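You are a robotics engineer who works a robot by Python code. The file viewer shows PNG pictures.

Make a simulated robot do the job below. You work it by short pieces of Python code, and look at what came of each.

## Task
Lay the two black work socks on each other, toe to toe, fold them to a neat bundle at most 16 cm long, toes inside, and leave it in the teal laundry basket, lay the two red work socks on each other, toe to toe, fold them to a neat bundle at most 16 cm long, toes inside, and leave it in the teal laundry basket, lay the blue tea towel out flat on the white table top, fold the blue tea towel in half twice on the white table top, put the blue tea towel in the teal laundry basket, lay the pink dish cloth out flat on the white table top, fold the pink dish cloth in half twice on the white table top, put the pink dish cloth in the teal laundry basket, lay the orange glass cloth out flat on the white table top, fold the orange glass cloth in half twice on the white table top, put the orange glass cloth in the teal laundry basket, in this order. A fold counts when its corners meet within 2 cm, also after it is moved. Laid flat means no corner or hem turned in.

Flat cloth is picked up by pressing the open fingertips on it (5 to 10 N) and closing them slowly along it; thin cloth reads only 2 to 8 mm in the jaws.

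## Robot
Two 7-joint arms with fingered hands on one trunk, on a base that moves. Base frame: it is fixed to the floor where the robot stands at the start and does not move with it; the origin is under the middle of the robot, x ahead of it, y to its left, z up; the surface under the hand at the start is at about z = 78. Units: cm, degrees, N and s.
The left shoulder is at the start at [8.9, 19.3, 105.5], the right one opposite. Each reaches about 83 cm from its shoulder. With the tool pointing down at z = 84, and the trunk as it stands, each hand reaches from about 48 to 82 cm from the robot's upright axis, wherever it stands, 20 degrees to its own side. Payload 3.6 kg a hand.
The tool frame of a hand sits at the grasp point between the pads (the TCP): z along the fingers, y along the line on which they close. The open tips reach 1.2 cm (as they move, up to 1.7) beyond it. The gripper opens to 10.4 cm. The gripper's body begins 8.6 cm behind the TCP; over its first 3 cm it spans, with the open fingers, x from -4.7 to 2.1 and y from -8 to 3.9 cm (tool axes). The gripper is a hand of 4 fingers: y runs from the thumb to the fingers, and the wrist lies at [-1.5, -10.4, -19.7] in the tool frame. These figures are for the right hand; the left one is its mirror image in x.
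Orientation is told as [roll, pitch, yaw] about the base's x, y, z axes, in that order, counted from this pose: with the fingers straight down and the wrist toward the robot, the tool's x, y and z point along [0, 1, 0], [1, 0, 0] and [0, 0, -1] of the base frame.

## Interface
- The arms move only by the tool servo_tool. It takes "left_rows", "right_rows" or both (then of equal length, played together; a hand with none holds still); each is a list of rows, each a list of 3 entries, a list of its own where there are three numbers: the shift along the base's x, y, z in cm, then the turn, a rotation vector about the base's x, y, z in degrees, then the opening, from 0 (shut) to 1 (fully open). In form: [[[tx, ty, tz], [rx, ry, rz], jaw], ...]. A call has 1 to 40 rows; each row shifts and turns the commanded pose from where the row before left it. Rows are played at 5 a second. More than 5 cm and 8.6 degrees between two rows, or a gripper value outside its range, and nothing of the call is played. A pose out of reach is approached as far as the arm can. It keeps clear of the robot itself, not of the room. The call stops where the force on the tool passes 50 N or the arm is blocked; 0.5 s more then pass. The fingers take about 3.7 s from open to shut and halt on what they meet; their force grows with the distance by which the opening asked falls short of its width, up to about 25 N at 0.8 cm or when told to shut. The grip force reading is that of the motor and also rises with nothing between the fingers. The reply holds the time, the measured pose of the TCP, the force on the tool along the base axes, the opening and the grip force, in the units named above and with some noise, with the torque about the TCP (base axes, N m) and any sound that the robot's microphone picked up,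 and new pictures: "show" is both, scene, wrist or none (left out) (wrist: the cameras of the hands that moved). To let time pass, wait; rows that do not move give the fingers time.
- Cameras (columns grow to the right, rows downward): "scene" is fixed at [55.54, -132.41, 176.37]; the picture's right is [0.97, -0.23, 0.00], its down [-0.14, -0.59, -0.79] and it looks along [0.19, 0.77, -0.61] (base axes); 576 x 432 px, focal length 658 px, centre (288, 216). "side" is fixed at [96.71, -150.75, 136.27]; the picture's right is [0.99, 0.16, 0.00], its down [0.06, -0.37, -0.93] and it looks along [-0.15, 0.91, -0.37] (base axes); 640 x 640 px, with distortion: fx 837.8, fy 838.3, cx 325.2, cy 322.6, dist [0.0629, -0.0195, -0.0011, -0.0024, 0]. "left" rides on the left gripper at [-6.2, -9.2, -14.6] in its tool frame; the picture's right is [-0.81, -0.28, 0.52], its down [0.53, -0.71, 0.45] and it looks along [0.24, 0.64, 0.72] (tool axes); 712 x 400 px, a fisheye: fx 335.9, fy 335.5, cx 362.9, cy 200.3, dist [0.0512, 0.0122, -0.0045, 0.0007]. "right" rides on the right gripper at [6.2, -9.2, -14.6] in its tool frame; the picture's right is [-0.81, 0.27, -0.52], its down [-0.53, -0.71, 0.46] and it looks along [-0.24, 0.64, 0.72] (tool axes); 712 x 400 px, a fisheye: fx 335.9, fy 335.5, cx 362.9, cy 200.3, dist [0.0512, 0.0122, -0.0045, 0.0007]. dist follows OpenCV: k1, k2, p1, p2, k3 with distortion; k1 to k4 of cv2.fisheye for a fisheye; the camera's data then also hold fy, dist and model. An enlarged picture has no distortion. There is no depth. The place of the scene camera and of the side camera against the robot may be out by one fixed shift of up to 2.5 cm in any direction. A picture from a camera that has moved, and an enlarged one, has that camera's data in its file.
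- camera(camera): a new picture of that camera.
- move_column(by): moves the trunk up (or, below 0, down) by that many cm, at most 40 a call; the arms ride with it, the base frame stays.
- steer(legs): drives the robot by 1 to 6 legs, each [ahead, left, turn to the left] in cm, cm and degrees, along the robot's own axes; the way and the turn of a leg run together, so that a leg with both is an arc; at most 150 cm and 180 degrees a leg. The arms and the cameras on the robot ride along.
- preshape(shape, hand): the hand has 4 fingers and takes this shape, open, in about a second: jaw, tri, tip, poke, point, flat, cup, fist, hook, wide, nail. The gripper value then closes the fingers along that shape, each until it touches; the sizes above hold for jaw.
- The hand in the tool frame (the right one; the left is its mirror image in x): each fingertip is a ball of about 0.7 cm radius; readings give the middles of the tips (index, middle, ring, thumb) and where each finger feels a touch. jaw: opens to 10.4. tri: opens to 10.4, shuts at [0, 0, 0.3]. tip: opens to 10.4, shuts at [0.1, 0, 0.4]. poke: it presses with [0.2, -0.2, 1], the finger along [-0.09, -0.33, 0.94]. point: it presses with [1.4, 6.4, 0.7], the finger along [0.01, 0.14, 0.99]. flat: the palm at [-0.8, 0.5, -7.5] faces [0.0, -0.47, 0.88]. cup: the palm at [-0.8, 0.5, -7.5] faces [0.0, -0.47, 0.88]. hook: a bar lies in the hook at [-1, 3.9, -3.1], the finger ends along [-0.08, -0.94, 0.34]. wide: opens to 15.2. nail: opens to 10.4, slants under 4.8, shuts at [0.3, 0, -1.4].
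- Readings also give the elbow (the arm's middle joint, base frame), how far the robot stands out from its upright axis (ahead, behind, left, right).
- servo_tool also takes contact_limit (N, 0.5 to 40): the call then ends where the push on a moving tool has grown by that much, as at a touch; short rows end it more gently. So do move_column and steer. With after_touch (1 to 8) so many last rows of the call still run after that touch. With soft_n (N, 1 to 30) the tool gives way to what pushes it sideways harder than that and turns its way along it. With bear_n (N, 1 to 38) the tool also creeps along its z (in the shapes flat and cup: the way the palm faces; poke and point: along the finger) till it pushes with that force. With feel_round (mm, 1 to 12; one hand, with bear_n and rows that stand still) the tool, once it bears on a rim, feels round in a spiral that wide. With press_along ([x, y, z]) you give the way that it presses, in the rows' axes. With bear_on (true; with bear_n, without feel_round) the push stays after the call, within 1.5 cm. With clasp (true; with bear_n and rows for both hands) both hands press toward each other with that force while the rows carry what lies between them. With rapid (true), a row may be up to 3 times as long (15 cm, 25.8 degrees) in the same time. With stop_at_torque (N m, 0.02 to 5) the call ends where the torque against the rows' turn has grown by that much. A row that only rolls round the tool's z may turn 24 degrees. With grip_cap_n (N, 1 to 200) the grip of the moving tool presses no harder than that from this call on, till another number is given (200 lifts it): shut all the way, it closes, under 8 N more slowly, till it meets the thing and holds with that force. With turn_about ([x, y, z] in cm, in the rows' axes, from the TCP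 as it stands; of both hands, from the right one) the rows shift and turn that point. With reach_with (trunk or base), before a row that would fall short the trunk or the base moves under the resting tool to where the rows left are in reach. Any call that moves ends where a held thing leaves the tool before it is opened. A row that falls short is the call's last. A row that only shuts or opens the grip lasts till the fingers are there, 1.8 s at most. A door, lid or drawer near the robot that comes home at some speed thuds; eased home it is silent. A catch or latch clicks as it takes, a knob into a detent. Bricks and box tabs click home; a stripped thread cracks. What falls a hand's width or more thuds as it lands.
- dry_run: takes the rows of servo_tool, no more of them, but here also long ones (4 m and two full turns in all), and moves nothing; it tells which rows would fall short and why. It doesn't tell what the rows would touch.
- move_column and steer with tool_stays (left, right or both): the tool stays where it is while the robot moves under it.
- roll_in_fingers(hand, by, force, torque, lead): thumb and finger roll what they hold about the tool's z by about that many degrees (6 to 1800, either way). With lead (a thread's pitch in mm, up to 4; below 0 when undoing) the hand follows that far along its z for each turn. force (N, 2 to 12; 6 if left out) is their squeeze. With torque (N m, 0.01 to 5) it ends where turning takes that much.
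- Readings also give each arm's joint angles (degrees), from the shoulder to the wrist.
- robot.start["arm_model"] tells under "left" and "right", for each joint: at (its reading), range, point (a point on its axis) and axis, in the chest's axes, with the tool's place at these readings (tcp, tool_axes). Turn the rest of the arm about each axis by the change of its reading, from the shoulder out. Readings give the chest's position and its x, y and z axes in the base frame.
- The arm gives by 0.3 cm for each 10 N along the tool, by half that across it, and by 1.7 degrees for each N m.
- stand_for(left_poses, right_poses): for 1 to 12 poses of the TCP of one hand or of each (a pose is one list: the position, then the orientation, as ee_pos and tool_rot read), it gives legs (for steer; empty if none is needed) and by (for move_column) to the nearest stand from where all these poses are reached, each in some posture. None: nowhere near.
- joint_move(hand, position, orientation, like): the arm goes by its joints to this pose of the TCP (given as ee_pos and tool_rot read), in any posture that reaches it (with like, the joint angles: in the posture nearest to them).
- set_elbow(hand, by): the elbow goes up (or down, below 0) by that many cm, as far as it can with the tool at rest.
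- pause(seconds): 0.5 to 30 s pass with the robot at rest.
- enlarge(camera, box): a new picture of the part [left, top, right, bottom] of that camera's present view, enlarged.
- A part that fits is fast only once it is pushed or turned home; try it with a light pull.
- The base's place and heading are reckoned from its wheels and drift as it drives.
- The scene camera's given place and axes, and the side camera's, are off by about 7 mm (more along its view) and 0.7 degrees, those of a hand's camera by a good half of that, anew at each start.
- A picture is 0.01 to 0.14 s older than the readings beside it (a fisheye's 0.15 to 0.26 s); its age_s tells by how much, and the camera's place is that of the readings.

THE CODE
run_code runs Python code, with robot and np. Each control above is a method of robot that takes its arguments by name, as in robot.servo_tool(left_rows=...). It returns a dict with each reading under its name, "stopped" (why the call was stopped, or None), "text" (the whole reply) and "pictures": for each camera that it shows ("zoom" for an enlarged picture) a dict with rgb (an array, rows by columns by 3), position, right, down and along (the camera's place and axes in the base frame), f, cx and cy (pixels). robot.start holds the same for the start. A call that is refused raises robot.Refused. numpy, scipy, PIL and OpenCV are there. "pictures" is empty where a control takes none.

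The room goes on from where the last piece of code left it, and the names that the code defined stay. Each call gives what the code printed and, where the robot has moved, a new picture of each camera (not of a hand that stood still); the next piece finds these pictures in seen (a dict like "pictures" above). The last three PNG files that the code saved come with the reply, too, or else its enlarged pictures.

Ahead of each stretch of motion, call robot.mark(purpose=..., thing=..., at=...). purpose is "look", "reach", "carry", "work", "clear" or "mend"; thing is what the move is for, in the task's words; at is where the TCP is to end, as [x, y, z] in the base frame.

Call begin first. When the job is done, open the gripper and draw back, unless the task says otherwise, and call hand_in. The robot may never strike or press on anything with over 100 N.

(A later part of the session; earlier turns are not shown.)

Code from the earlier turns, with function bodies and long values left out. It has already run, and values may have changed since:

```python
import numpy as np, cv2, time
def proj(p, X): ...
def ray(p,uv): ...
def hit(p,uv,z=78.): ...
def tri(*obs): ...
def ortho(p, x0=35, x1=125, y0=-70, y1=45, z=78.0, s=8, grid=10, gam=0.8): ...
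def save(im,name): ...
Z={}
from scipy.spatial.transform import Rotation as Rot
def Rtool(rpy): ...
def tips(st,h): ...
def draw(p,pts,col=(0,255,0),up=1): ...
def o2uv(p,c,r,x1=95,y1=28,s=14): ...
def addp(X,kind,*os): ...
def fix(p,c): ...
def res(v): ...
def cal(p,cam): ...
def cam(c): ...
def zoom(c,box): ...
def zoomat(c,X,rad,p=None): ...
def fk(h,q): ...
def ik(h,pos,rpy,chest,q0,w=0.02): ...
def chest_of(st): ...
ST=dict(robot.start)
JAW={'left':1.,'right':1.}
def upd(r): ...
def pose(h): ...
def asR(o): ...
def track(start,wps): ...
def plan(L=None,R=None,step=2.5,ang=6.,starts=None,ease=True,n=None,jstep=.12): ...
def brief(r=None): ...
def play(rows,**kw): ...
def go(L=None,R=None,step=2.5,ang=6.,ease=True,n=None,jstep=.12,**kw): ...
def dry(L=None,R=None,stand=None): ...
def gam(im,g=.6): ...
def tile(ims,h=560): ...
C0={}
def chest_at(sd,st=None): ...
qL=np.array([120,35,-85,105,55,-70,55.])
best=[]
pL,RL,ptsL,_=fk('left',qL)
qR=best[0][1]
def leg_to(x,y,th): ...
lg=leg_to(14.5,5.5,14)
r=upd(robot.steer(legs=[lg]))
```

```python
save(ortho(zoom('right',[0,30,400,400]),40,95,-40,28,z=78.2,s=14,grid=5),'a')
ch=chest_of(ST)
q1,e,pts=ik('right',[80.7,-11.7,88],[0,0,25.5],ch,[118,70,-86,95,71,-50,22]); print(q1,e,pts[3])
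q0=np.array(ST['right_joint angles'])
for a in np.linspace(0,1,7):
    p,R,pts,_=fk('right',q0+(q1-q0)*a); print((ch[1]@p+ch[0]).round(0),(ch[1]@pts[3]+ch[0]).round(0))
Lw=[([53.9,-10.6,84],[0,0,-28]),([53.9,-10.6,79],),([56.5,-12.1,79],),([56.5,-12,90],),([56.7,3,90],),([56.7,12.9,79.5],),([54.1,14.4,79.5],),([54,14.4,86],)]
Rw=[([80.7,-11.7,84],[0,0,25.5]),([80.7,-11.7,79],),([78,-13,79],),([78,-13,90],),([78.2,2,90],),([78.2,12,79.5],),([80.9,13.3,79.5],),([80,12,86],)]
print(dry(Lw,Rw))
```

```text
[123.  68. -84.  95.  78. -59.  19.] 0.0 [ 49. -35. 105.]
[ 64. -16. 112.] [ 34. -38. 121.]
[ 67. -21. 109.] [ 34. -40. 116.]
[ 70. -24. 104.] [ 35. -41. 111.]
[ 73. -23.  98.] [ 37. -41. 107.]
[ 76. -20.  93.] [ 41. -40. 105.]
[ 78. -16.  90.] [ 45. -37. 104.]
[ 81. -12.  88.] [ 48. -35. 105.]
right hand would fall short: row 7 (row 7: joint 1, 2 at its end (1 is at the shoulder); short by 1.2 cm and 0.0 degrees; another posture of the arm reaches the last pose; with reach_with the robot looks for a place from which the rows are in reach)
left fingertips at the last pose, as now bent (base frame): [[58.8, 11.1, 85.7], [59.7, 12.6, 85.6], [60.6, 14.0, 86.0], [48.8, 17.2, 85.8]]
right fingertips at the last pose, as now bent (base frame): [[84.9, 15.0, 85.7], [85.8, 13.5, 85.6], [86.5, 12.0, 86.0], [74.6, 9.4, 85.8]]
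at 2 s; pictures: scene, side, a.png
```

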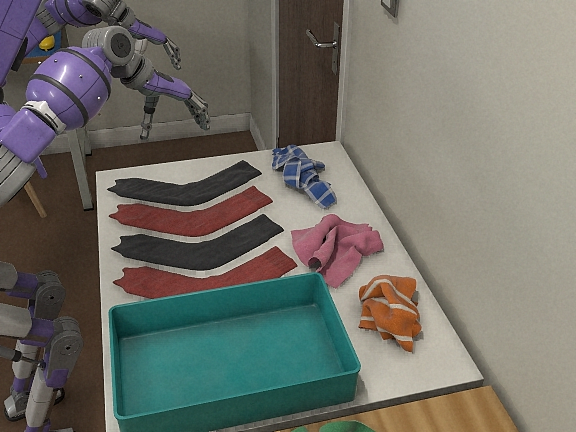

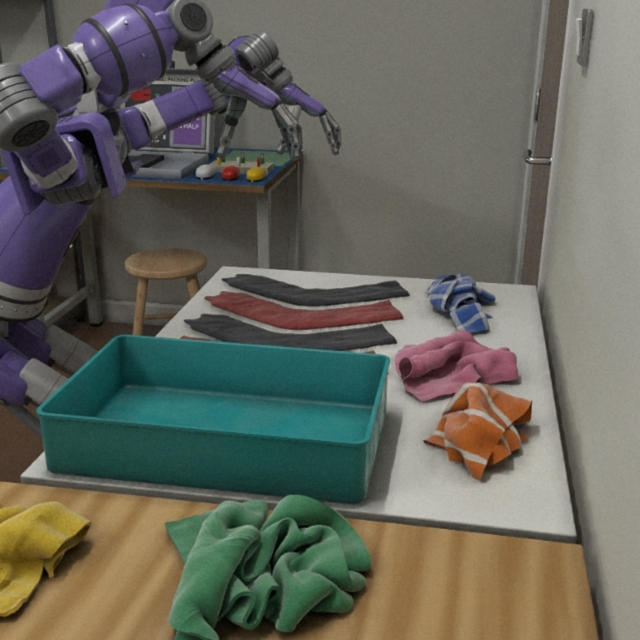

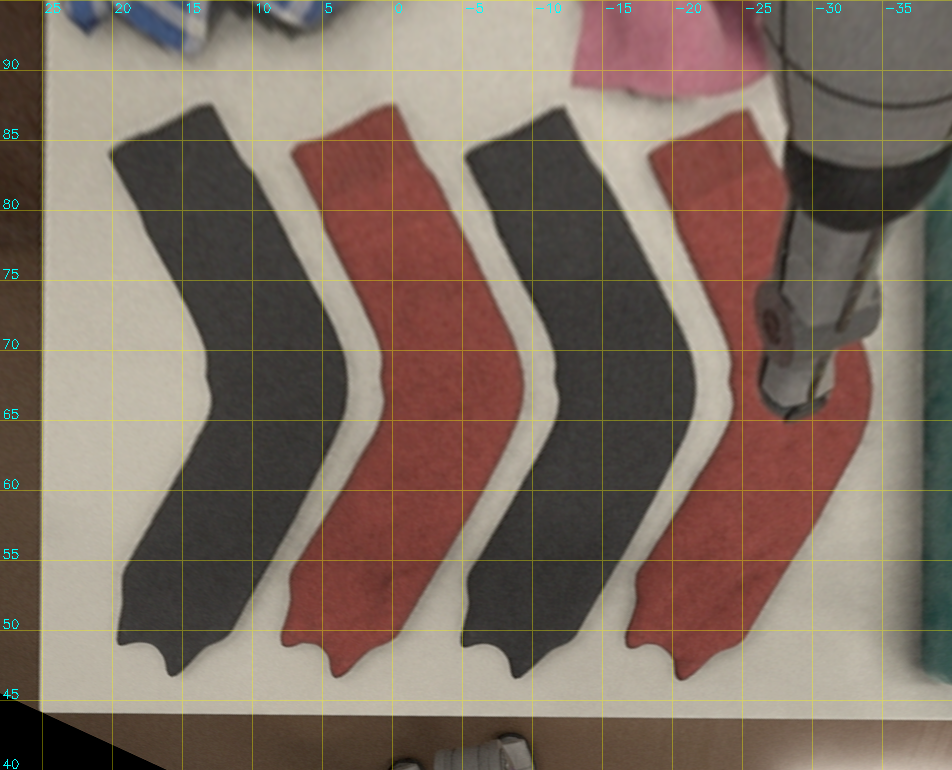

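```python
robot.mark(purpose='reach',thing='black work sock (cuff and toe)',at=[80.5,-11.0,80])
r=upd(robot.joint_move(hand='right',position=[80.5,-11.0,89],orientation=[0,0,25.5],like=[float(x) for x in q1])); brief()
r=go(L=[([54.5,-6,90],[0,0,-24],.72),([53.7,-10.8,81.5],[0,0,-28],.68)],R=[([80.5,-11.0,85],None,.72),([80.5,-11.0,81.5],[0,0,25.5],.68)],step=3.5)
print(r['text'])
```

```text
t=5.0 stopped=None
 L pos[63.56, 27.91, 104.51] rot[0.0, 0.0, 14.1] F[-0.2, 0.1, 0.1] w=10.37 gf=0.0 elbow[38.0, 49.2, 113.8]
 R pos[80.53, -10.97, 88.96] rot[0.0, 0.0, 25.6] F[-0.2, 0.4, -0.3] w=10.37 gf=0.1 elbow[48.9, -34.2, 105.0]
t=8.7 stopped=None
 L pos[53.68, -10.81, 81.45] rot[0.1, 0.1, -27.9] F[0.3, 0.1, 0.1] w=7.24 gf=0.0 elbow[49.3, 24.0, 100.8]
 R pos[80.51, -10.99, 81.6] rot[0.0, 0.0, 25.5] F[0.0, -0.1, -0.1] w=7.18 gf=0.0 elbow[48.7, -34.3, 102.8]
time_s: 8.7
left_ee_pos: [53.68, -10.81, 81.45]
left_tool_rot: [0.1, 0.1, -27.9]
left_ft_force: [0.3, 0.1, 0.1]
left_ft_torque: [0.0, 0.06, 0.0]
left_grip_width: 7.24
left_finger_force: 0.0
left_shape: jaw
left_fingertips: [[-0.58, 4.22, 0.41], [1.14, 4.25, 0.35], [2.7, 4.32, 0.05], [0.02, -4.28, 0.34]]
left_joint angles: [116.4, -12.6, -92.6, 105.3, 45.7, -83.0, 77.7]
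left_elbow: [49.3, 24.0, 100.8]
right_ee_pos: [80.51, -10.99, 81.6]
right_tool_rot: [0.0, 0.0, 25.5]
right_ft_force: [0.0, -0.1, -0.1]
right_ft_torque: [0.03, 0.0, 0.01]
right_grip_width: 7.18
right_finger_force: 0.0
right_shape: jaw
right_fingertips: [[0.59, 4.24, 0.44], [-1.08, 4.3, 0.42], [-2.66, 4.27, 0.01], [-0.01, -4.32, 0.34]]
right_joint angles: [113.3, 66.8, -82.2, 95.9, 71.9, -52.6, 22.2]
right_elbow: [48.7, -34.3, 102.8]
left joints allow a turn about the tool's z of: [120.0, -30.0]
right joints allow a turn about the tool's z of: [150.0, -90.0]
trunk travel left (down, up): [-28.4, 25.2]
robot x, y, heading: [14.36, 5.44, 14.1]
stands out: [68.0, 29.0, 26.0, 53.0]
chest position: [21.47, 7.12, 106.63]
chest axes: [[0.7938, 0.199, -0.5747], [-0.2431, 0.97, 0.0001], [0.5575, 0.1396, 0.8183]]
at 9 s; pictures: scene, right, left, side
```

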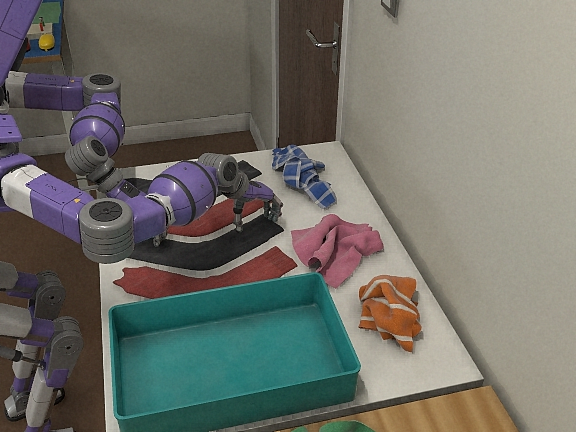

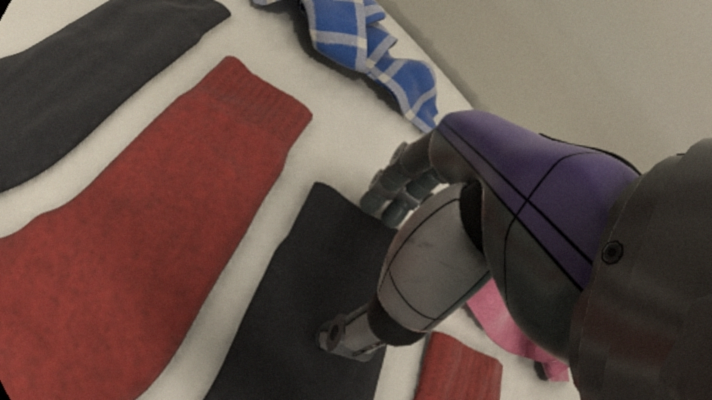

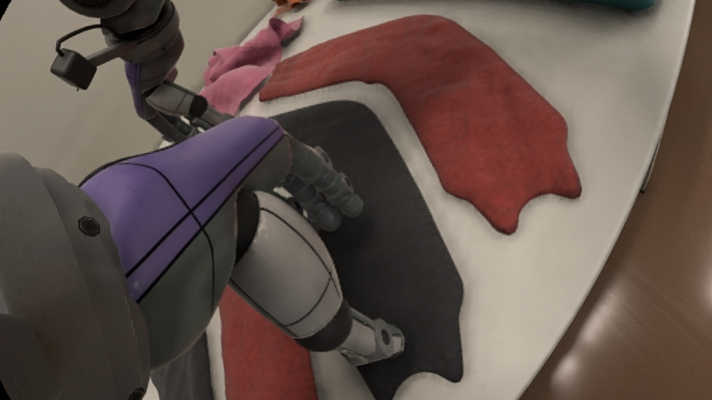

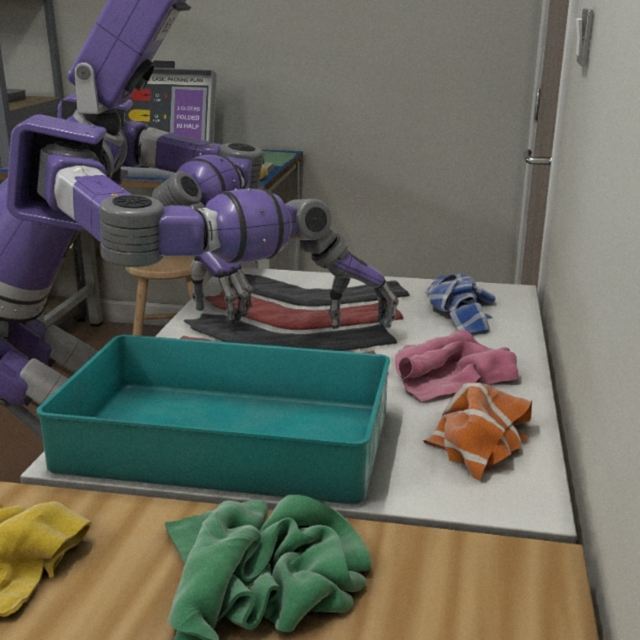

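```python
def still(hs,n,jaw=None):
    return {h+'_rows':[[[0,0,0],[0,0,0],JAW[h] if jaw is None else jaw]]*n for h in hs}
def touch(r):
    for l in r['text'].split('\n'):
        if any(k in l.lower() for k in ('touch','fingertips','sound','bear','press','heard','stop','held','left the')): print('  ',l)
B=('left','right')
r=go(L=[([53.7,-10.8,79.6],)],R=[([80.5,-11.0,79.6],)],step=.7,ease=False,contact_limit=4); touch(r)
r=play(still(B,5),bear_n=7); brief(); print(r['text'])
```

```text
t=9.9 stopped=None
 L pos[53.72, -10.82, 79.62] rot[0.1, 0.1, -28.0] F[-0.1, 0.2, 0.0] w=7.24 gf=0.0 elbow[48.8, 24.1, 98.3]
 R pos[80.51, -10.97, 79.54] rot[0.0, 0.0, 25.5] F[0.1, -0.2, -0.1] w=7.18 gf=0.1 elbow[48.7, -34.2, 102.2]
   left_fingertips: [[-0.58, 4.22, 0.41], [1.14, 4.25, 0.35], [2.7, 4.32, 0.05], [0.02, -4.28, 0.34]]
   right_fingertips: [[0.59, 4.24, 0.44], [-1.08, 4.3, 0.42], [-2.66, 4.27, 0.01], [-0.01, -4.32, 0.34]]
t=11.4 stopped=None
 L pos[53.71, -10.8, 79.28] rot[0.0, -0.4, -28.0] F[-0.2, -0.9, 6.8] w=7.22 gf=0.0 elbow[48.7, 24.2, 98.0]
 R pos[80.56, -10.94, 79.35] rot[-0.1, -0.4, 25.5] F[-0.5, 0.0, 6.3] w=7.13 gf=0.0 elbow[48.7, -34.1, 102.1]
time_s: 11.4
left_ee_pos: [53.71, -10.8, 79.28]
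left_tool_rot: [0.0, -0.4, -28.0]
left_ft_force: [-0.2, -0.9, 6.8]
left_mean force: [-0.05, -0.31, 4.52]
left_ft_torque: [-0.05, -0.19, -0.04]
left_grip_width: 7.22
left_finger_force: 0.0
left_shape: jaw
left_fingertips: [[-0.58, 4.22, 0.41], [1.14, 4.25, 0.35], [2.7, 4.32, 0.05], [0.02, -4.28, 0.34]]
left_joint angles: [110.8, -12.0, -93.5, 104.6, 40.3, -83.3, 75.9]
left_elbow: [48.7, 24.2, 98.0]
right_ee_pos: [80.56, -10.94, 79.35]
right_tool_rot: [-0.1, -0.4, 25.5]
right_ft_force: [-0.5, 0.0, 6.3]
right_mean force: [0.02, -0.2, 5.14]
right_ft_torque: [0.0, -0.07, 0.01]
right_grip_width: 7.13
right_finger_force: 0.0
right_shape: jaw
right_fingertips: [[0.59, 4.24, 0.44], [-1.13, 4.19, 0.33], [-2.66, 4.27, 0.01], [-0.02, -4.46, 0.3]]
right_joint angles: [110.5, 66.3, -82.9, 95.0, 69.9, -49.1, 22.9]
right_elbow: [48.7, -34.1, 102.1]
left joints allow a turn about the tool's z of: [120.0, -30.0]
right joints allow a turn about the tool's z of: [150.0, -90.0]
trunk travel left (down, up): [-28.4, 25.2]
robot x, y, heading: [14.36, 5.44, 14.1]
stands out: [68.0, 29.0, 26.0, 53.0]
chest position: [21.35, 7.14, 106.73]
chest axes: [[0.7949, 0.1989, -0.5733], [-0.2431, 0.97, -0.0004], [0.556, 0.1396, 0.8194]]
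at 12 s; pictures: scene, right, left, side
```

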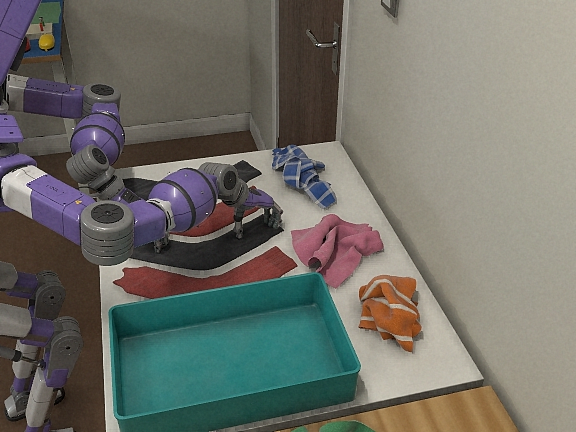

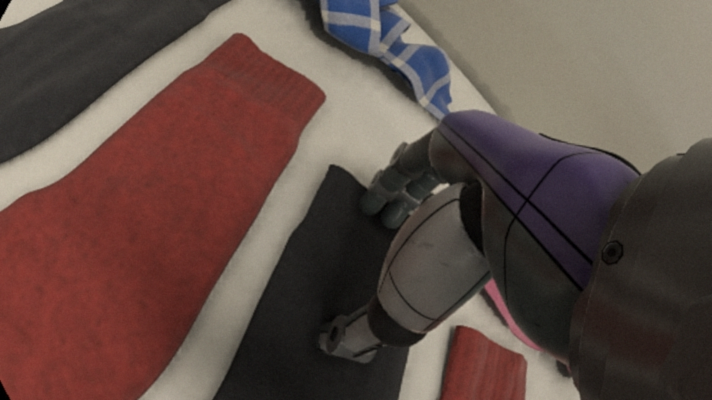

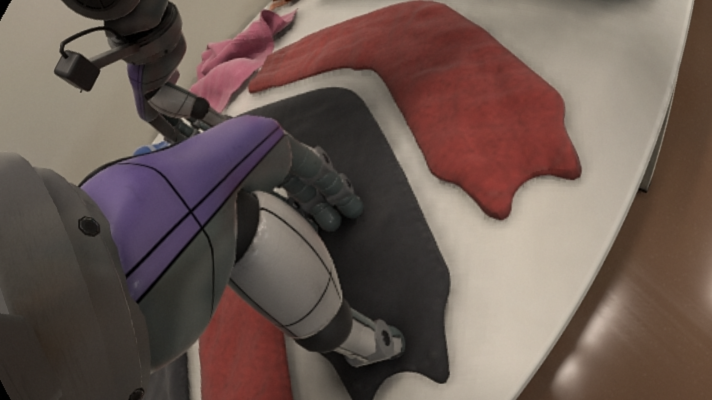

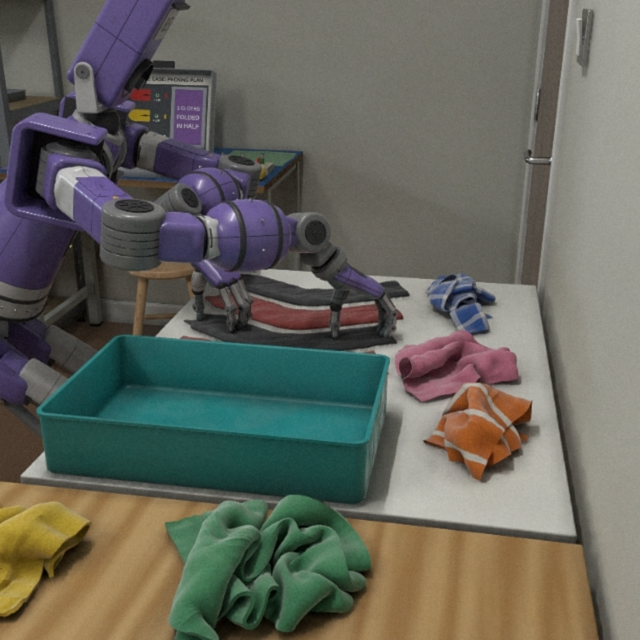

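```python
def u(a): return np.array([np.cos(np.radians(a)),np.sin(np.radians(a)),0.])
def pinch_rows(shifts,n=16,to=0.,tail=2):
    out={}
    for h,d in shifts.items():
        j0=JAW[h]; d=np.array(d,float)
        out[h+'_rows']=[[[round(float(x),3) for x in d/n],[0,0,0],round(float(j0+(to-j0)*(i+1)/n),3)] for i in range(n)]+[[[0,0,0],[0,0,0],to]]*tail
    return out
robot.mark(purpose='reach',thing='black work sock (pinch at toe and cuff)',at=[77.8,-12.3,79.3])
r=play(pinch_rows({'left':u(-28)*3.0,'right':u(25.5)*-3.0}),bear_n=7); brief(); touch(r)
save(tile([gam(zoomat('side',[67,-12,80],20)['rgb']),gam(zoomat('left',[56,-12,79],7)['rgb']),gam(zoomat('right',[78,-12,79],7)['rgb'])]),'a')
```

```text
t=15.6 stopped=None
 L pos[56.51, -12.25, 79.31] rot[0.0, -0.4, -27.9] F[0.6, 1.3, 9.1] w=0.59 gf=25.6 elbow[48.6, 22.9, 98.2]
 R pos[77.89, -12.21, 79.34] rot[0.0, -0.6, 25.4] F[1.5, -0.9, 8.7] w=0.65 gf=24.5 elbow[46.5, -36.0, 102.5]
   left_fingertips: [[-0.66, 1.25, 0.42], [1.11, 0.83, 0.19], [2.67, 0.58, 0.01], [-0.29, -0.08, -0.12]]
   right_fingertips: [[0.92, 1.12, 0.47], [-1.08, 0.83, 0.15], [-2.71, 0.68, 0.03], [0.26, 0.04, -0.12]]
at 16 s; pictures: scene, right, left, side, a.png
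```

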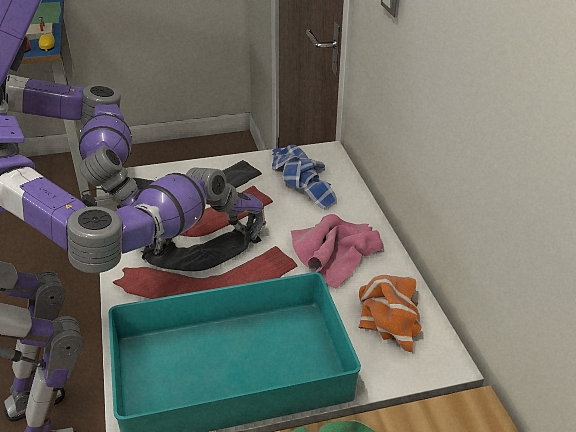

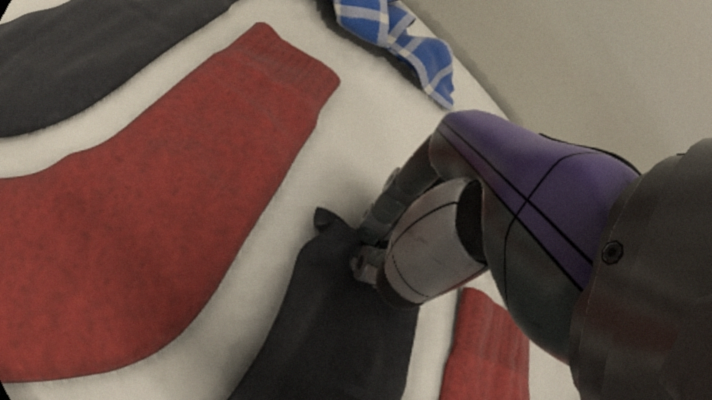

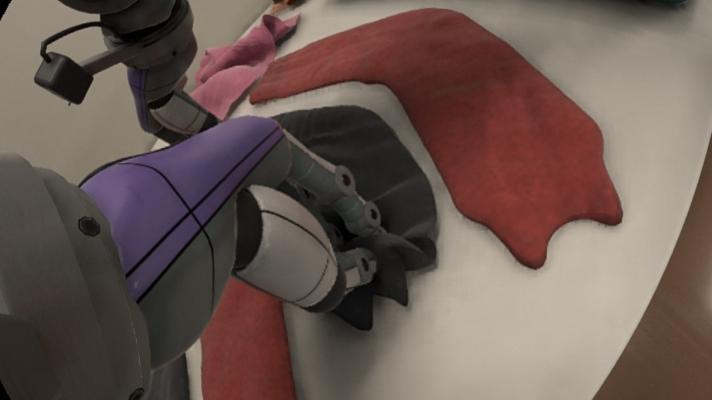

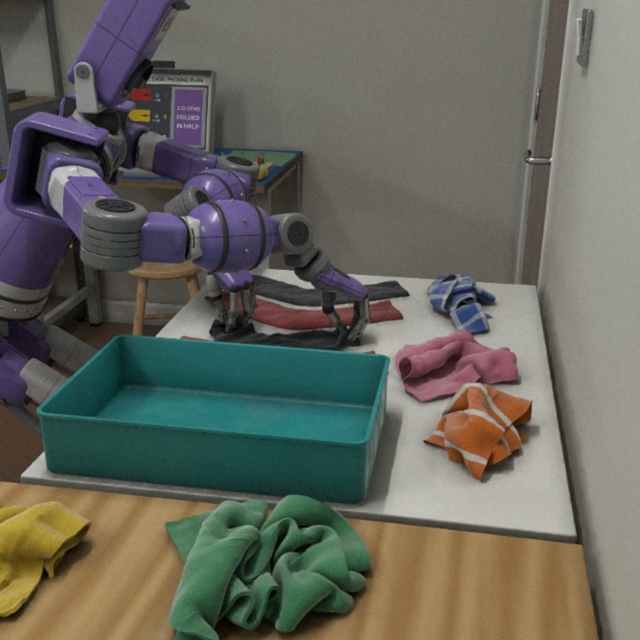

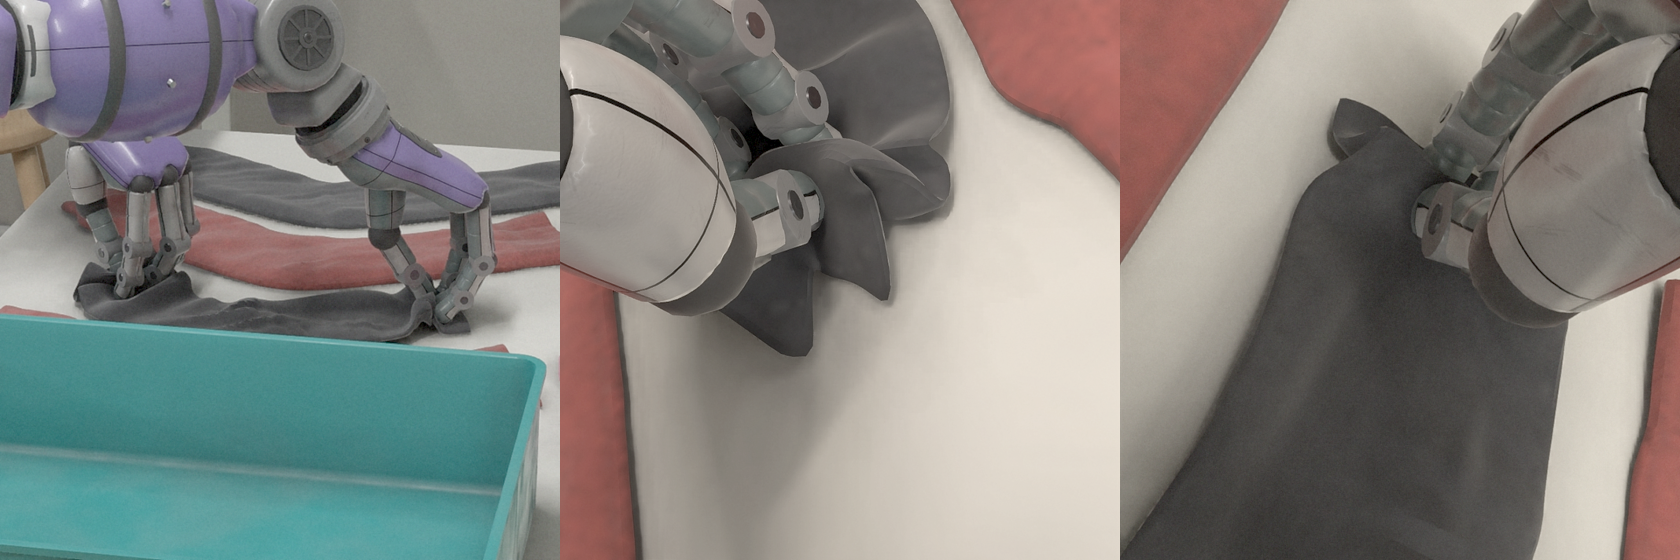

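```python
robot.mark(purpose='carry',thing='black work sock onto the other black sock',at=[78.1,12.8,79.8])
r=go(L=[([56.5,-11.5,85],[0,0,-28]),([56.4,-7,90],),([56.4,3,90],)],R=[([77.9,-11.5,85],[0,0,25.5]),([78.1,-7,90],),([78.2,3,90],)],step=2.2); touch(r)
save(tile([gam(zoomat('side',[67,3,84],20)['rgb']),gam(zoomat('scene',[67,3,84],22)['rgb'])]),'a')
```

```text
t=19.0 stopped=None
 L pos[56.27, 3.03, 89.62] rot[-0.1, 0.5, -28.5] F[0.1, 0.0, 0.0] w=0.25 gf=25.0 elbow[47.3, 38.1, 107.3]
 R pos[78.14, 2.95, 89.54] rot[-0.1, 0.7, 25.5] F[0.3, -0.1, 0.0] w=0.16 gf=24.9 elbow[54.6, -27.2, 104.8]
   left_fingertips: [[-0.32, 1.48, 0.49], [1.05, 0.23, 0.06], [2.75, 0.3, -0.02], [-0.47, 0.07, -0.07]]
   right_fingertips: [[0.32, 0.22, 0.17], [-1.22, 1.27, 0.54], [-2.63, 0.37, 0.2], [-1.04, 0.52, -0.29]]
at 20 s; pictures: scene, right, left, side, a.png
```

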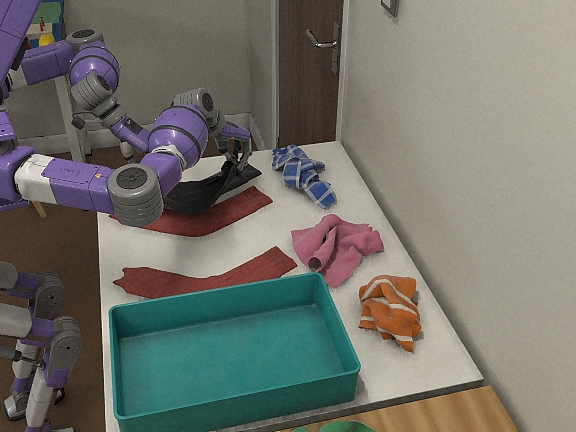

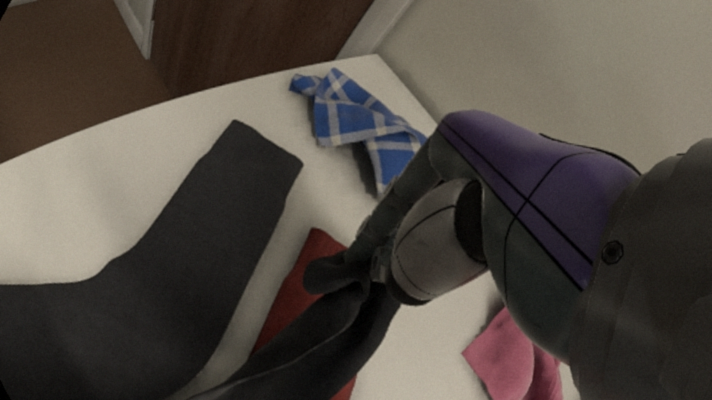

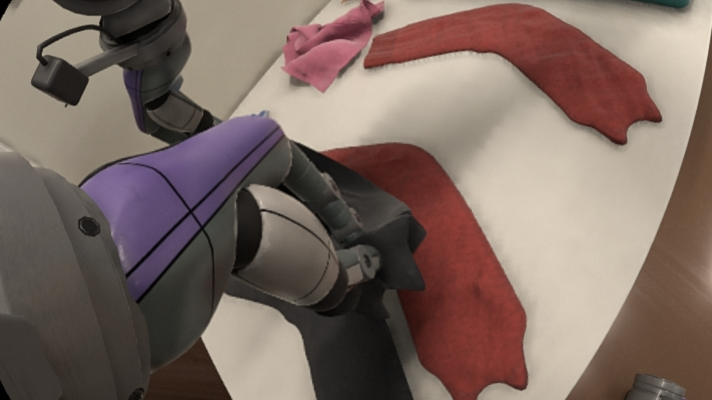

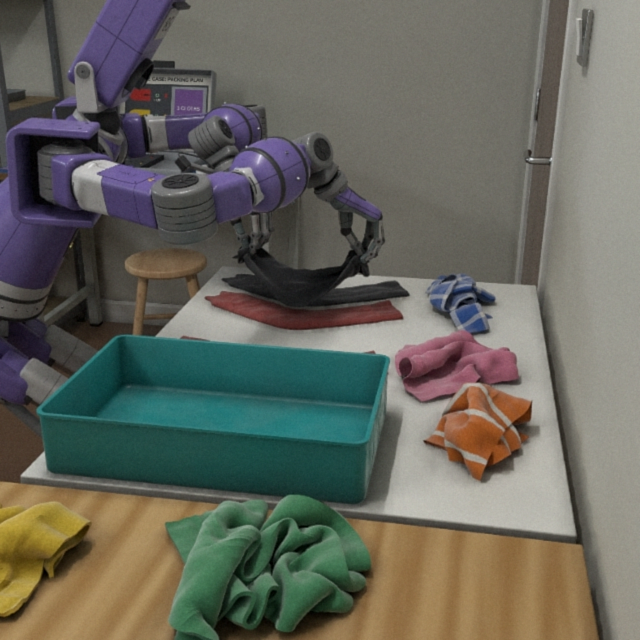

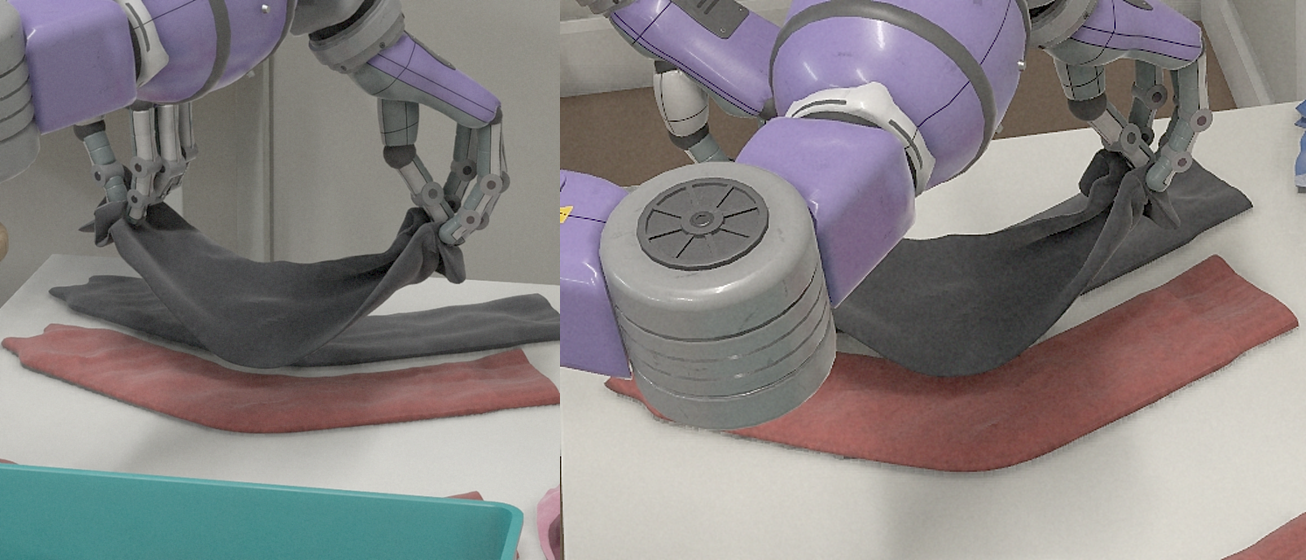

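```python
r=go(L=[([56.5,7.5,87],[0,0,-28]),([56.6,11.2,83.3],),([56.7,12.75,80.3],)],R=[([78.2,7.5,87],[0,0,25.5]),([78.2,11.2,83.3],),([78.1,12.8,80.3],)],step=1.3); touch(r)
save(tile([gam(zoomat('side',[67,10,80],22)['rgb']),gam(zoomat('scene',[67,10,80],24)['rgb'])]),'a')
```

```text
t=22.6 stopped=None
 L pos[56.8, 12.75, 80.32] rot[0.1, 0.0, -27.6] F[0.0, 0.1, 0.3] w=0.25 gf=25.1 elbow[41.3, 47.0, 100.9]
 R pos[78.11, 12.78, 80.3] rot[0.0, 0.0, 25.5] F[0.0, 0.1, 0.9] w=0.16 gf=25.0 elbow[57.5, -19.5, 100.3]
   left_fingertips: [[-0.32, 1.48, 0.49], [1.05, 0.23, 0.06], [2.75, 0.3, -0.02], [-0.47, 0.07, -0.07]]
   right_fingertips: [[0.32, 0.22, 0.17], [-1.22, 1.27, 0.54], [-2.63, 0.37, 0.2], [-1.04, 0.52, -0.29]]
at 24 s; pictures: scene, right, left, side, a.png
```

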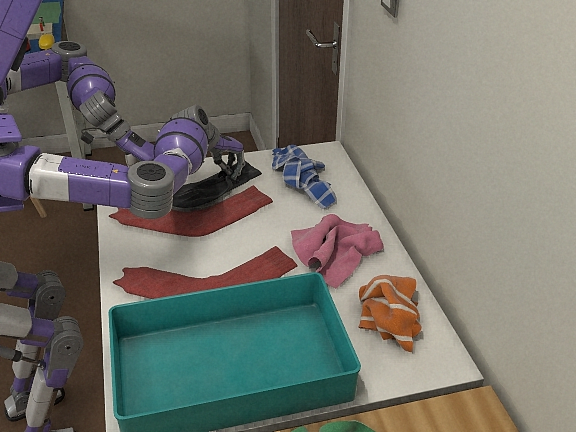

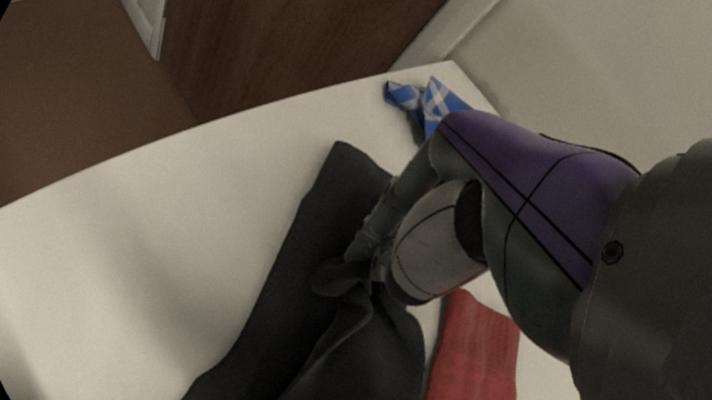

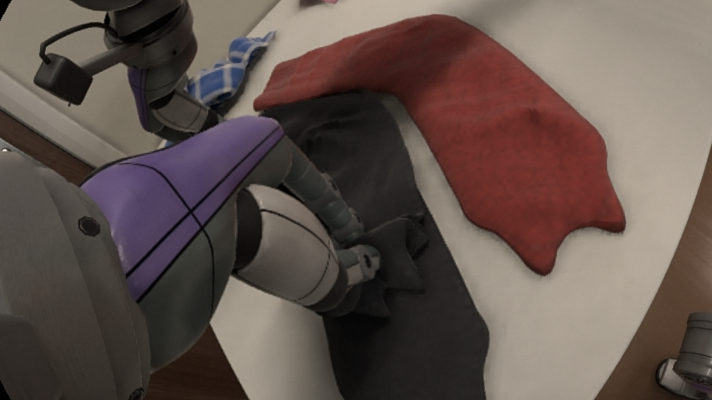

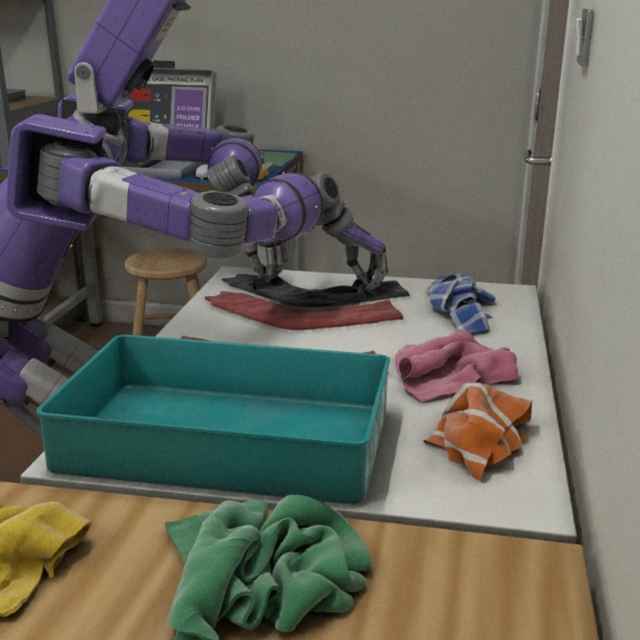

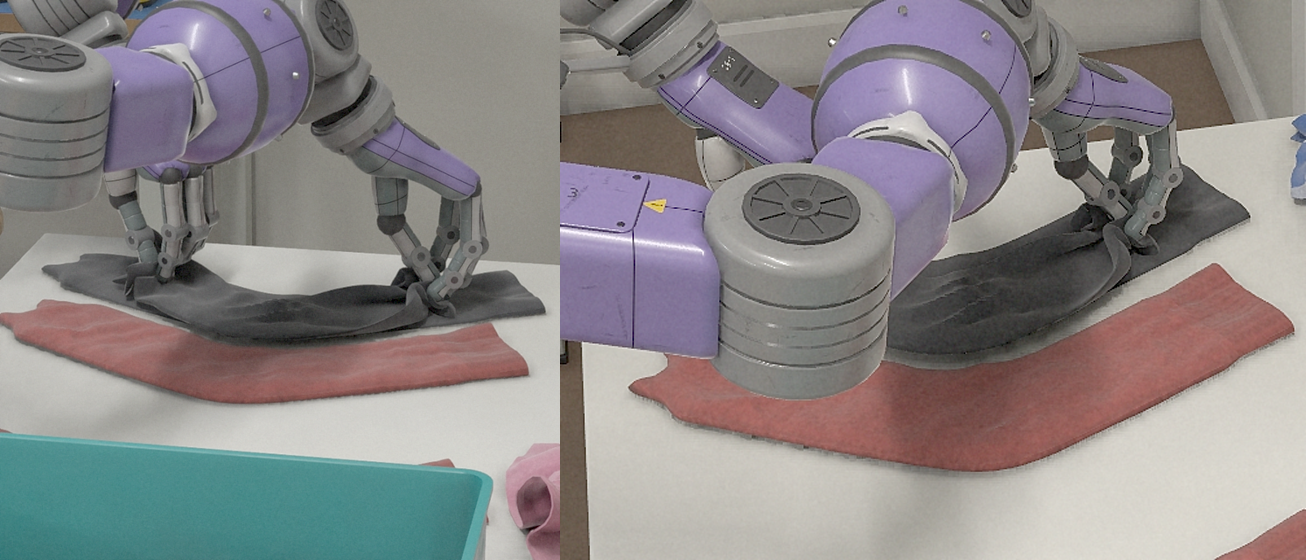

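```python
robot.mark(purpose='work',thing='black work sock (spread toe and cuff on the other sock)',at=[80.8,14.1,79.8])
rows=pinch_rows({'left':u(-28)*-3.0,'right':u(25.5)*3.0},n=16,to=.68,tail=1)
pre=still(B,3)
r=play({k:pre[k]+rows[k] for k in rows},bear_n=3); brief(); touch(r)
save(tile([gam(zoomat('side',[67,10,80],22)['rgb']),gam(zoomat('left',[52,15,79],8)['rgb'],.5),gam(zoomat('right',[81,14,79],8)['rgb'],.5)]),'a')
```

```text
t=28.6 stopped=None
 L pos[54.06, 14.22, 79.46] rot[0.1, -0.2, -27.5] F[0.5, -0.5, 3.6] w=7.25 gf=0.1 elbow[39.5, 48.7, 100.0]
 R pos[80.77, 14.11, 79.49] rot[0.0, 0.1, 25.5] F[0.1, -0.3, 2.4] w=7.25 gf=0.0 elbow[58.0, -17.0, 99.9]
   left_fingertips: [[-0.74, 4.5, 0.29], [1.1, 4.58, 0.46], [2.61, 4.23, 0.0], [0.0, -4.22, 0.33]]
   right_fingertips: [[0.6, 4.19, 0.48], [-1.09, 4.22, 0.42], [-2.87, 4.32, 0.09], [-0.05, -4.73, 0.21]]
at 29 s; pictures: scene, right, left, side, a.png
```

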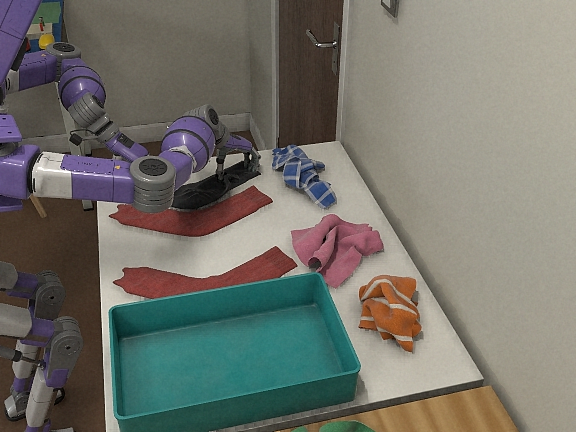

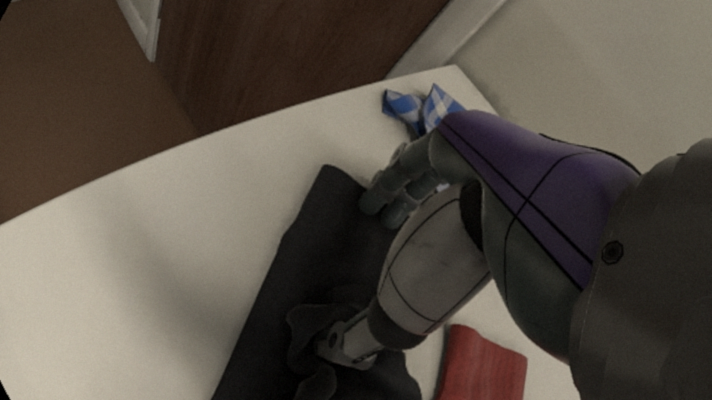

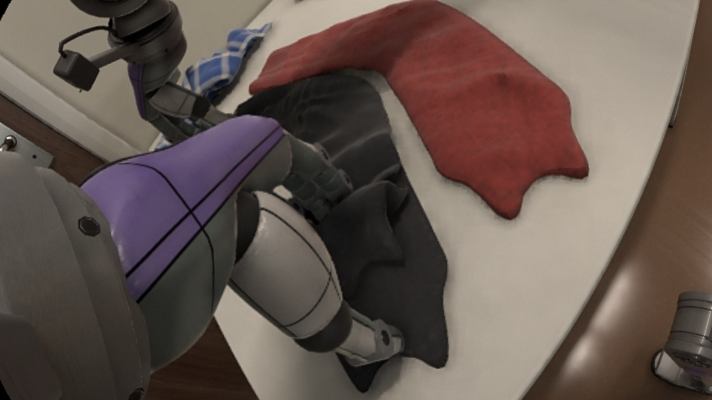

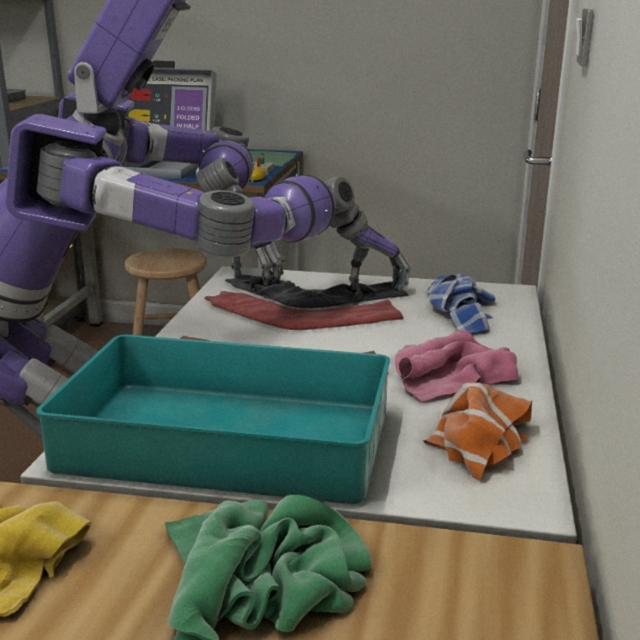

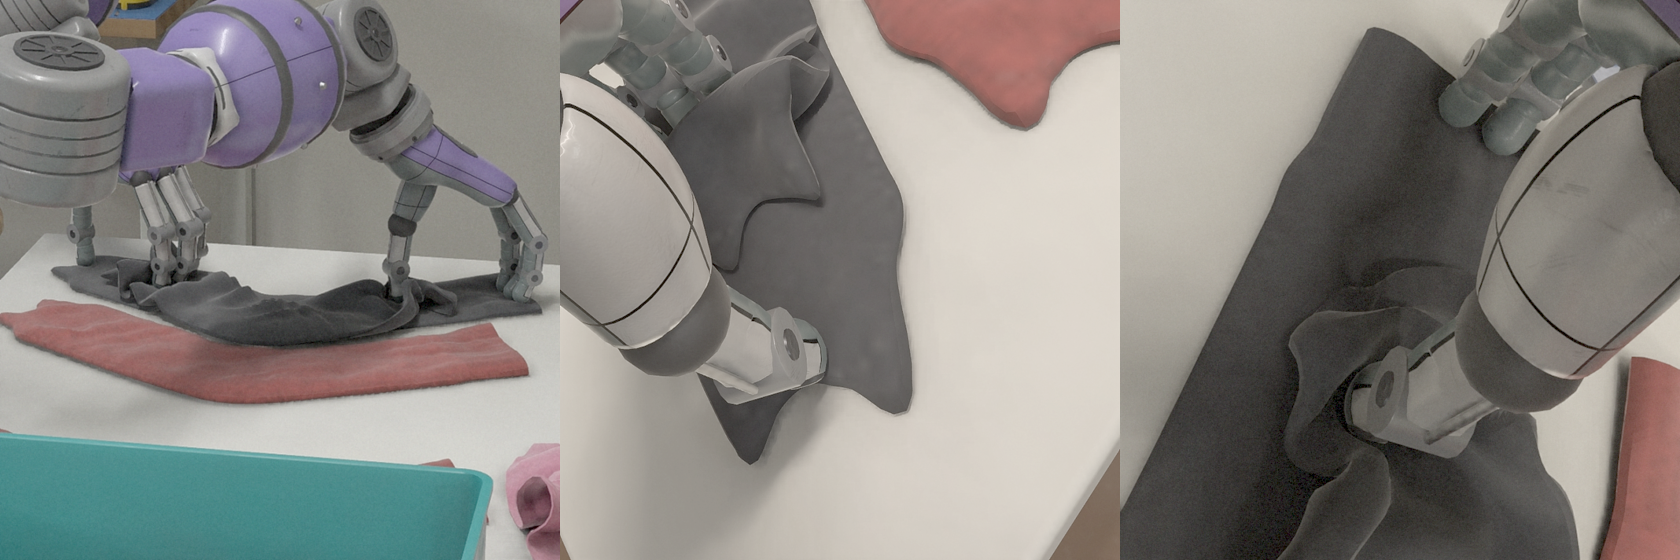

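```python
robot.mark(purpose='mend',thing='black work sock (gathered ends)',at=[76,12,85])
r=go(L=[([54.1,14.3,83],),([55,15,85.5],)],R=[([80.8,14.1,83],),([79,12.5,85.5],)],step=2)
def omap(c,box,z=78.6,s=30,g=.5,grid=2,pts=None):
    x0,x1,y0,y1=box; p=zoomat(c,[(x0+x1)/2,(y0+y1)/2,z],max(x1-x0,y1-y0)*.55)
    im=ortho(p,x0,x1,y0,y1,z=z,s=s,grid=grid,gam=g)
    for q in (pts if pts is not None else []): cv2.circle(im,(int((y1-q[1])*s),int((x1-q[0])*s)),int(.7*s),(0,255,0),1)
    return im
save(tile([gam(zoomat('side',[67,10,80],22)['rgb']),gam(zoomat('scene',[77,12,80],12)['rgb'])]),'a')
save(tile([omap('left',(44,68,2,24)),omap('right',(66,90,2,24))],720),'b')
```

```text
t=30.4 stopped=None
 L pos[55.02, 14.99, 85.43] rot[0.1, 0.0, -27.6] F[-0.2, 0.2, 0.1] w=7.07 gf=0.1 elbow[39.6, 49.2, 103.5]
 R pos[79.01, 12.48, 85.42] rot[0.0, -0.1, 25.5] F[0.4, 0.3, 0.0] w=6.98 gf=0.0 elbow[57.79, -19.4, 102.3]
at 30 s; pictures: scene, right, left, side, a.png, b.png
```

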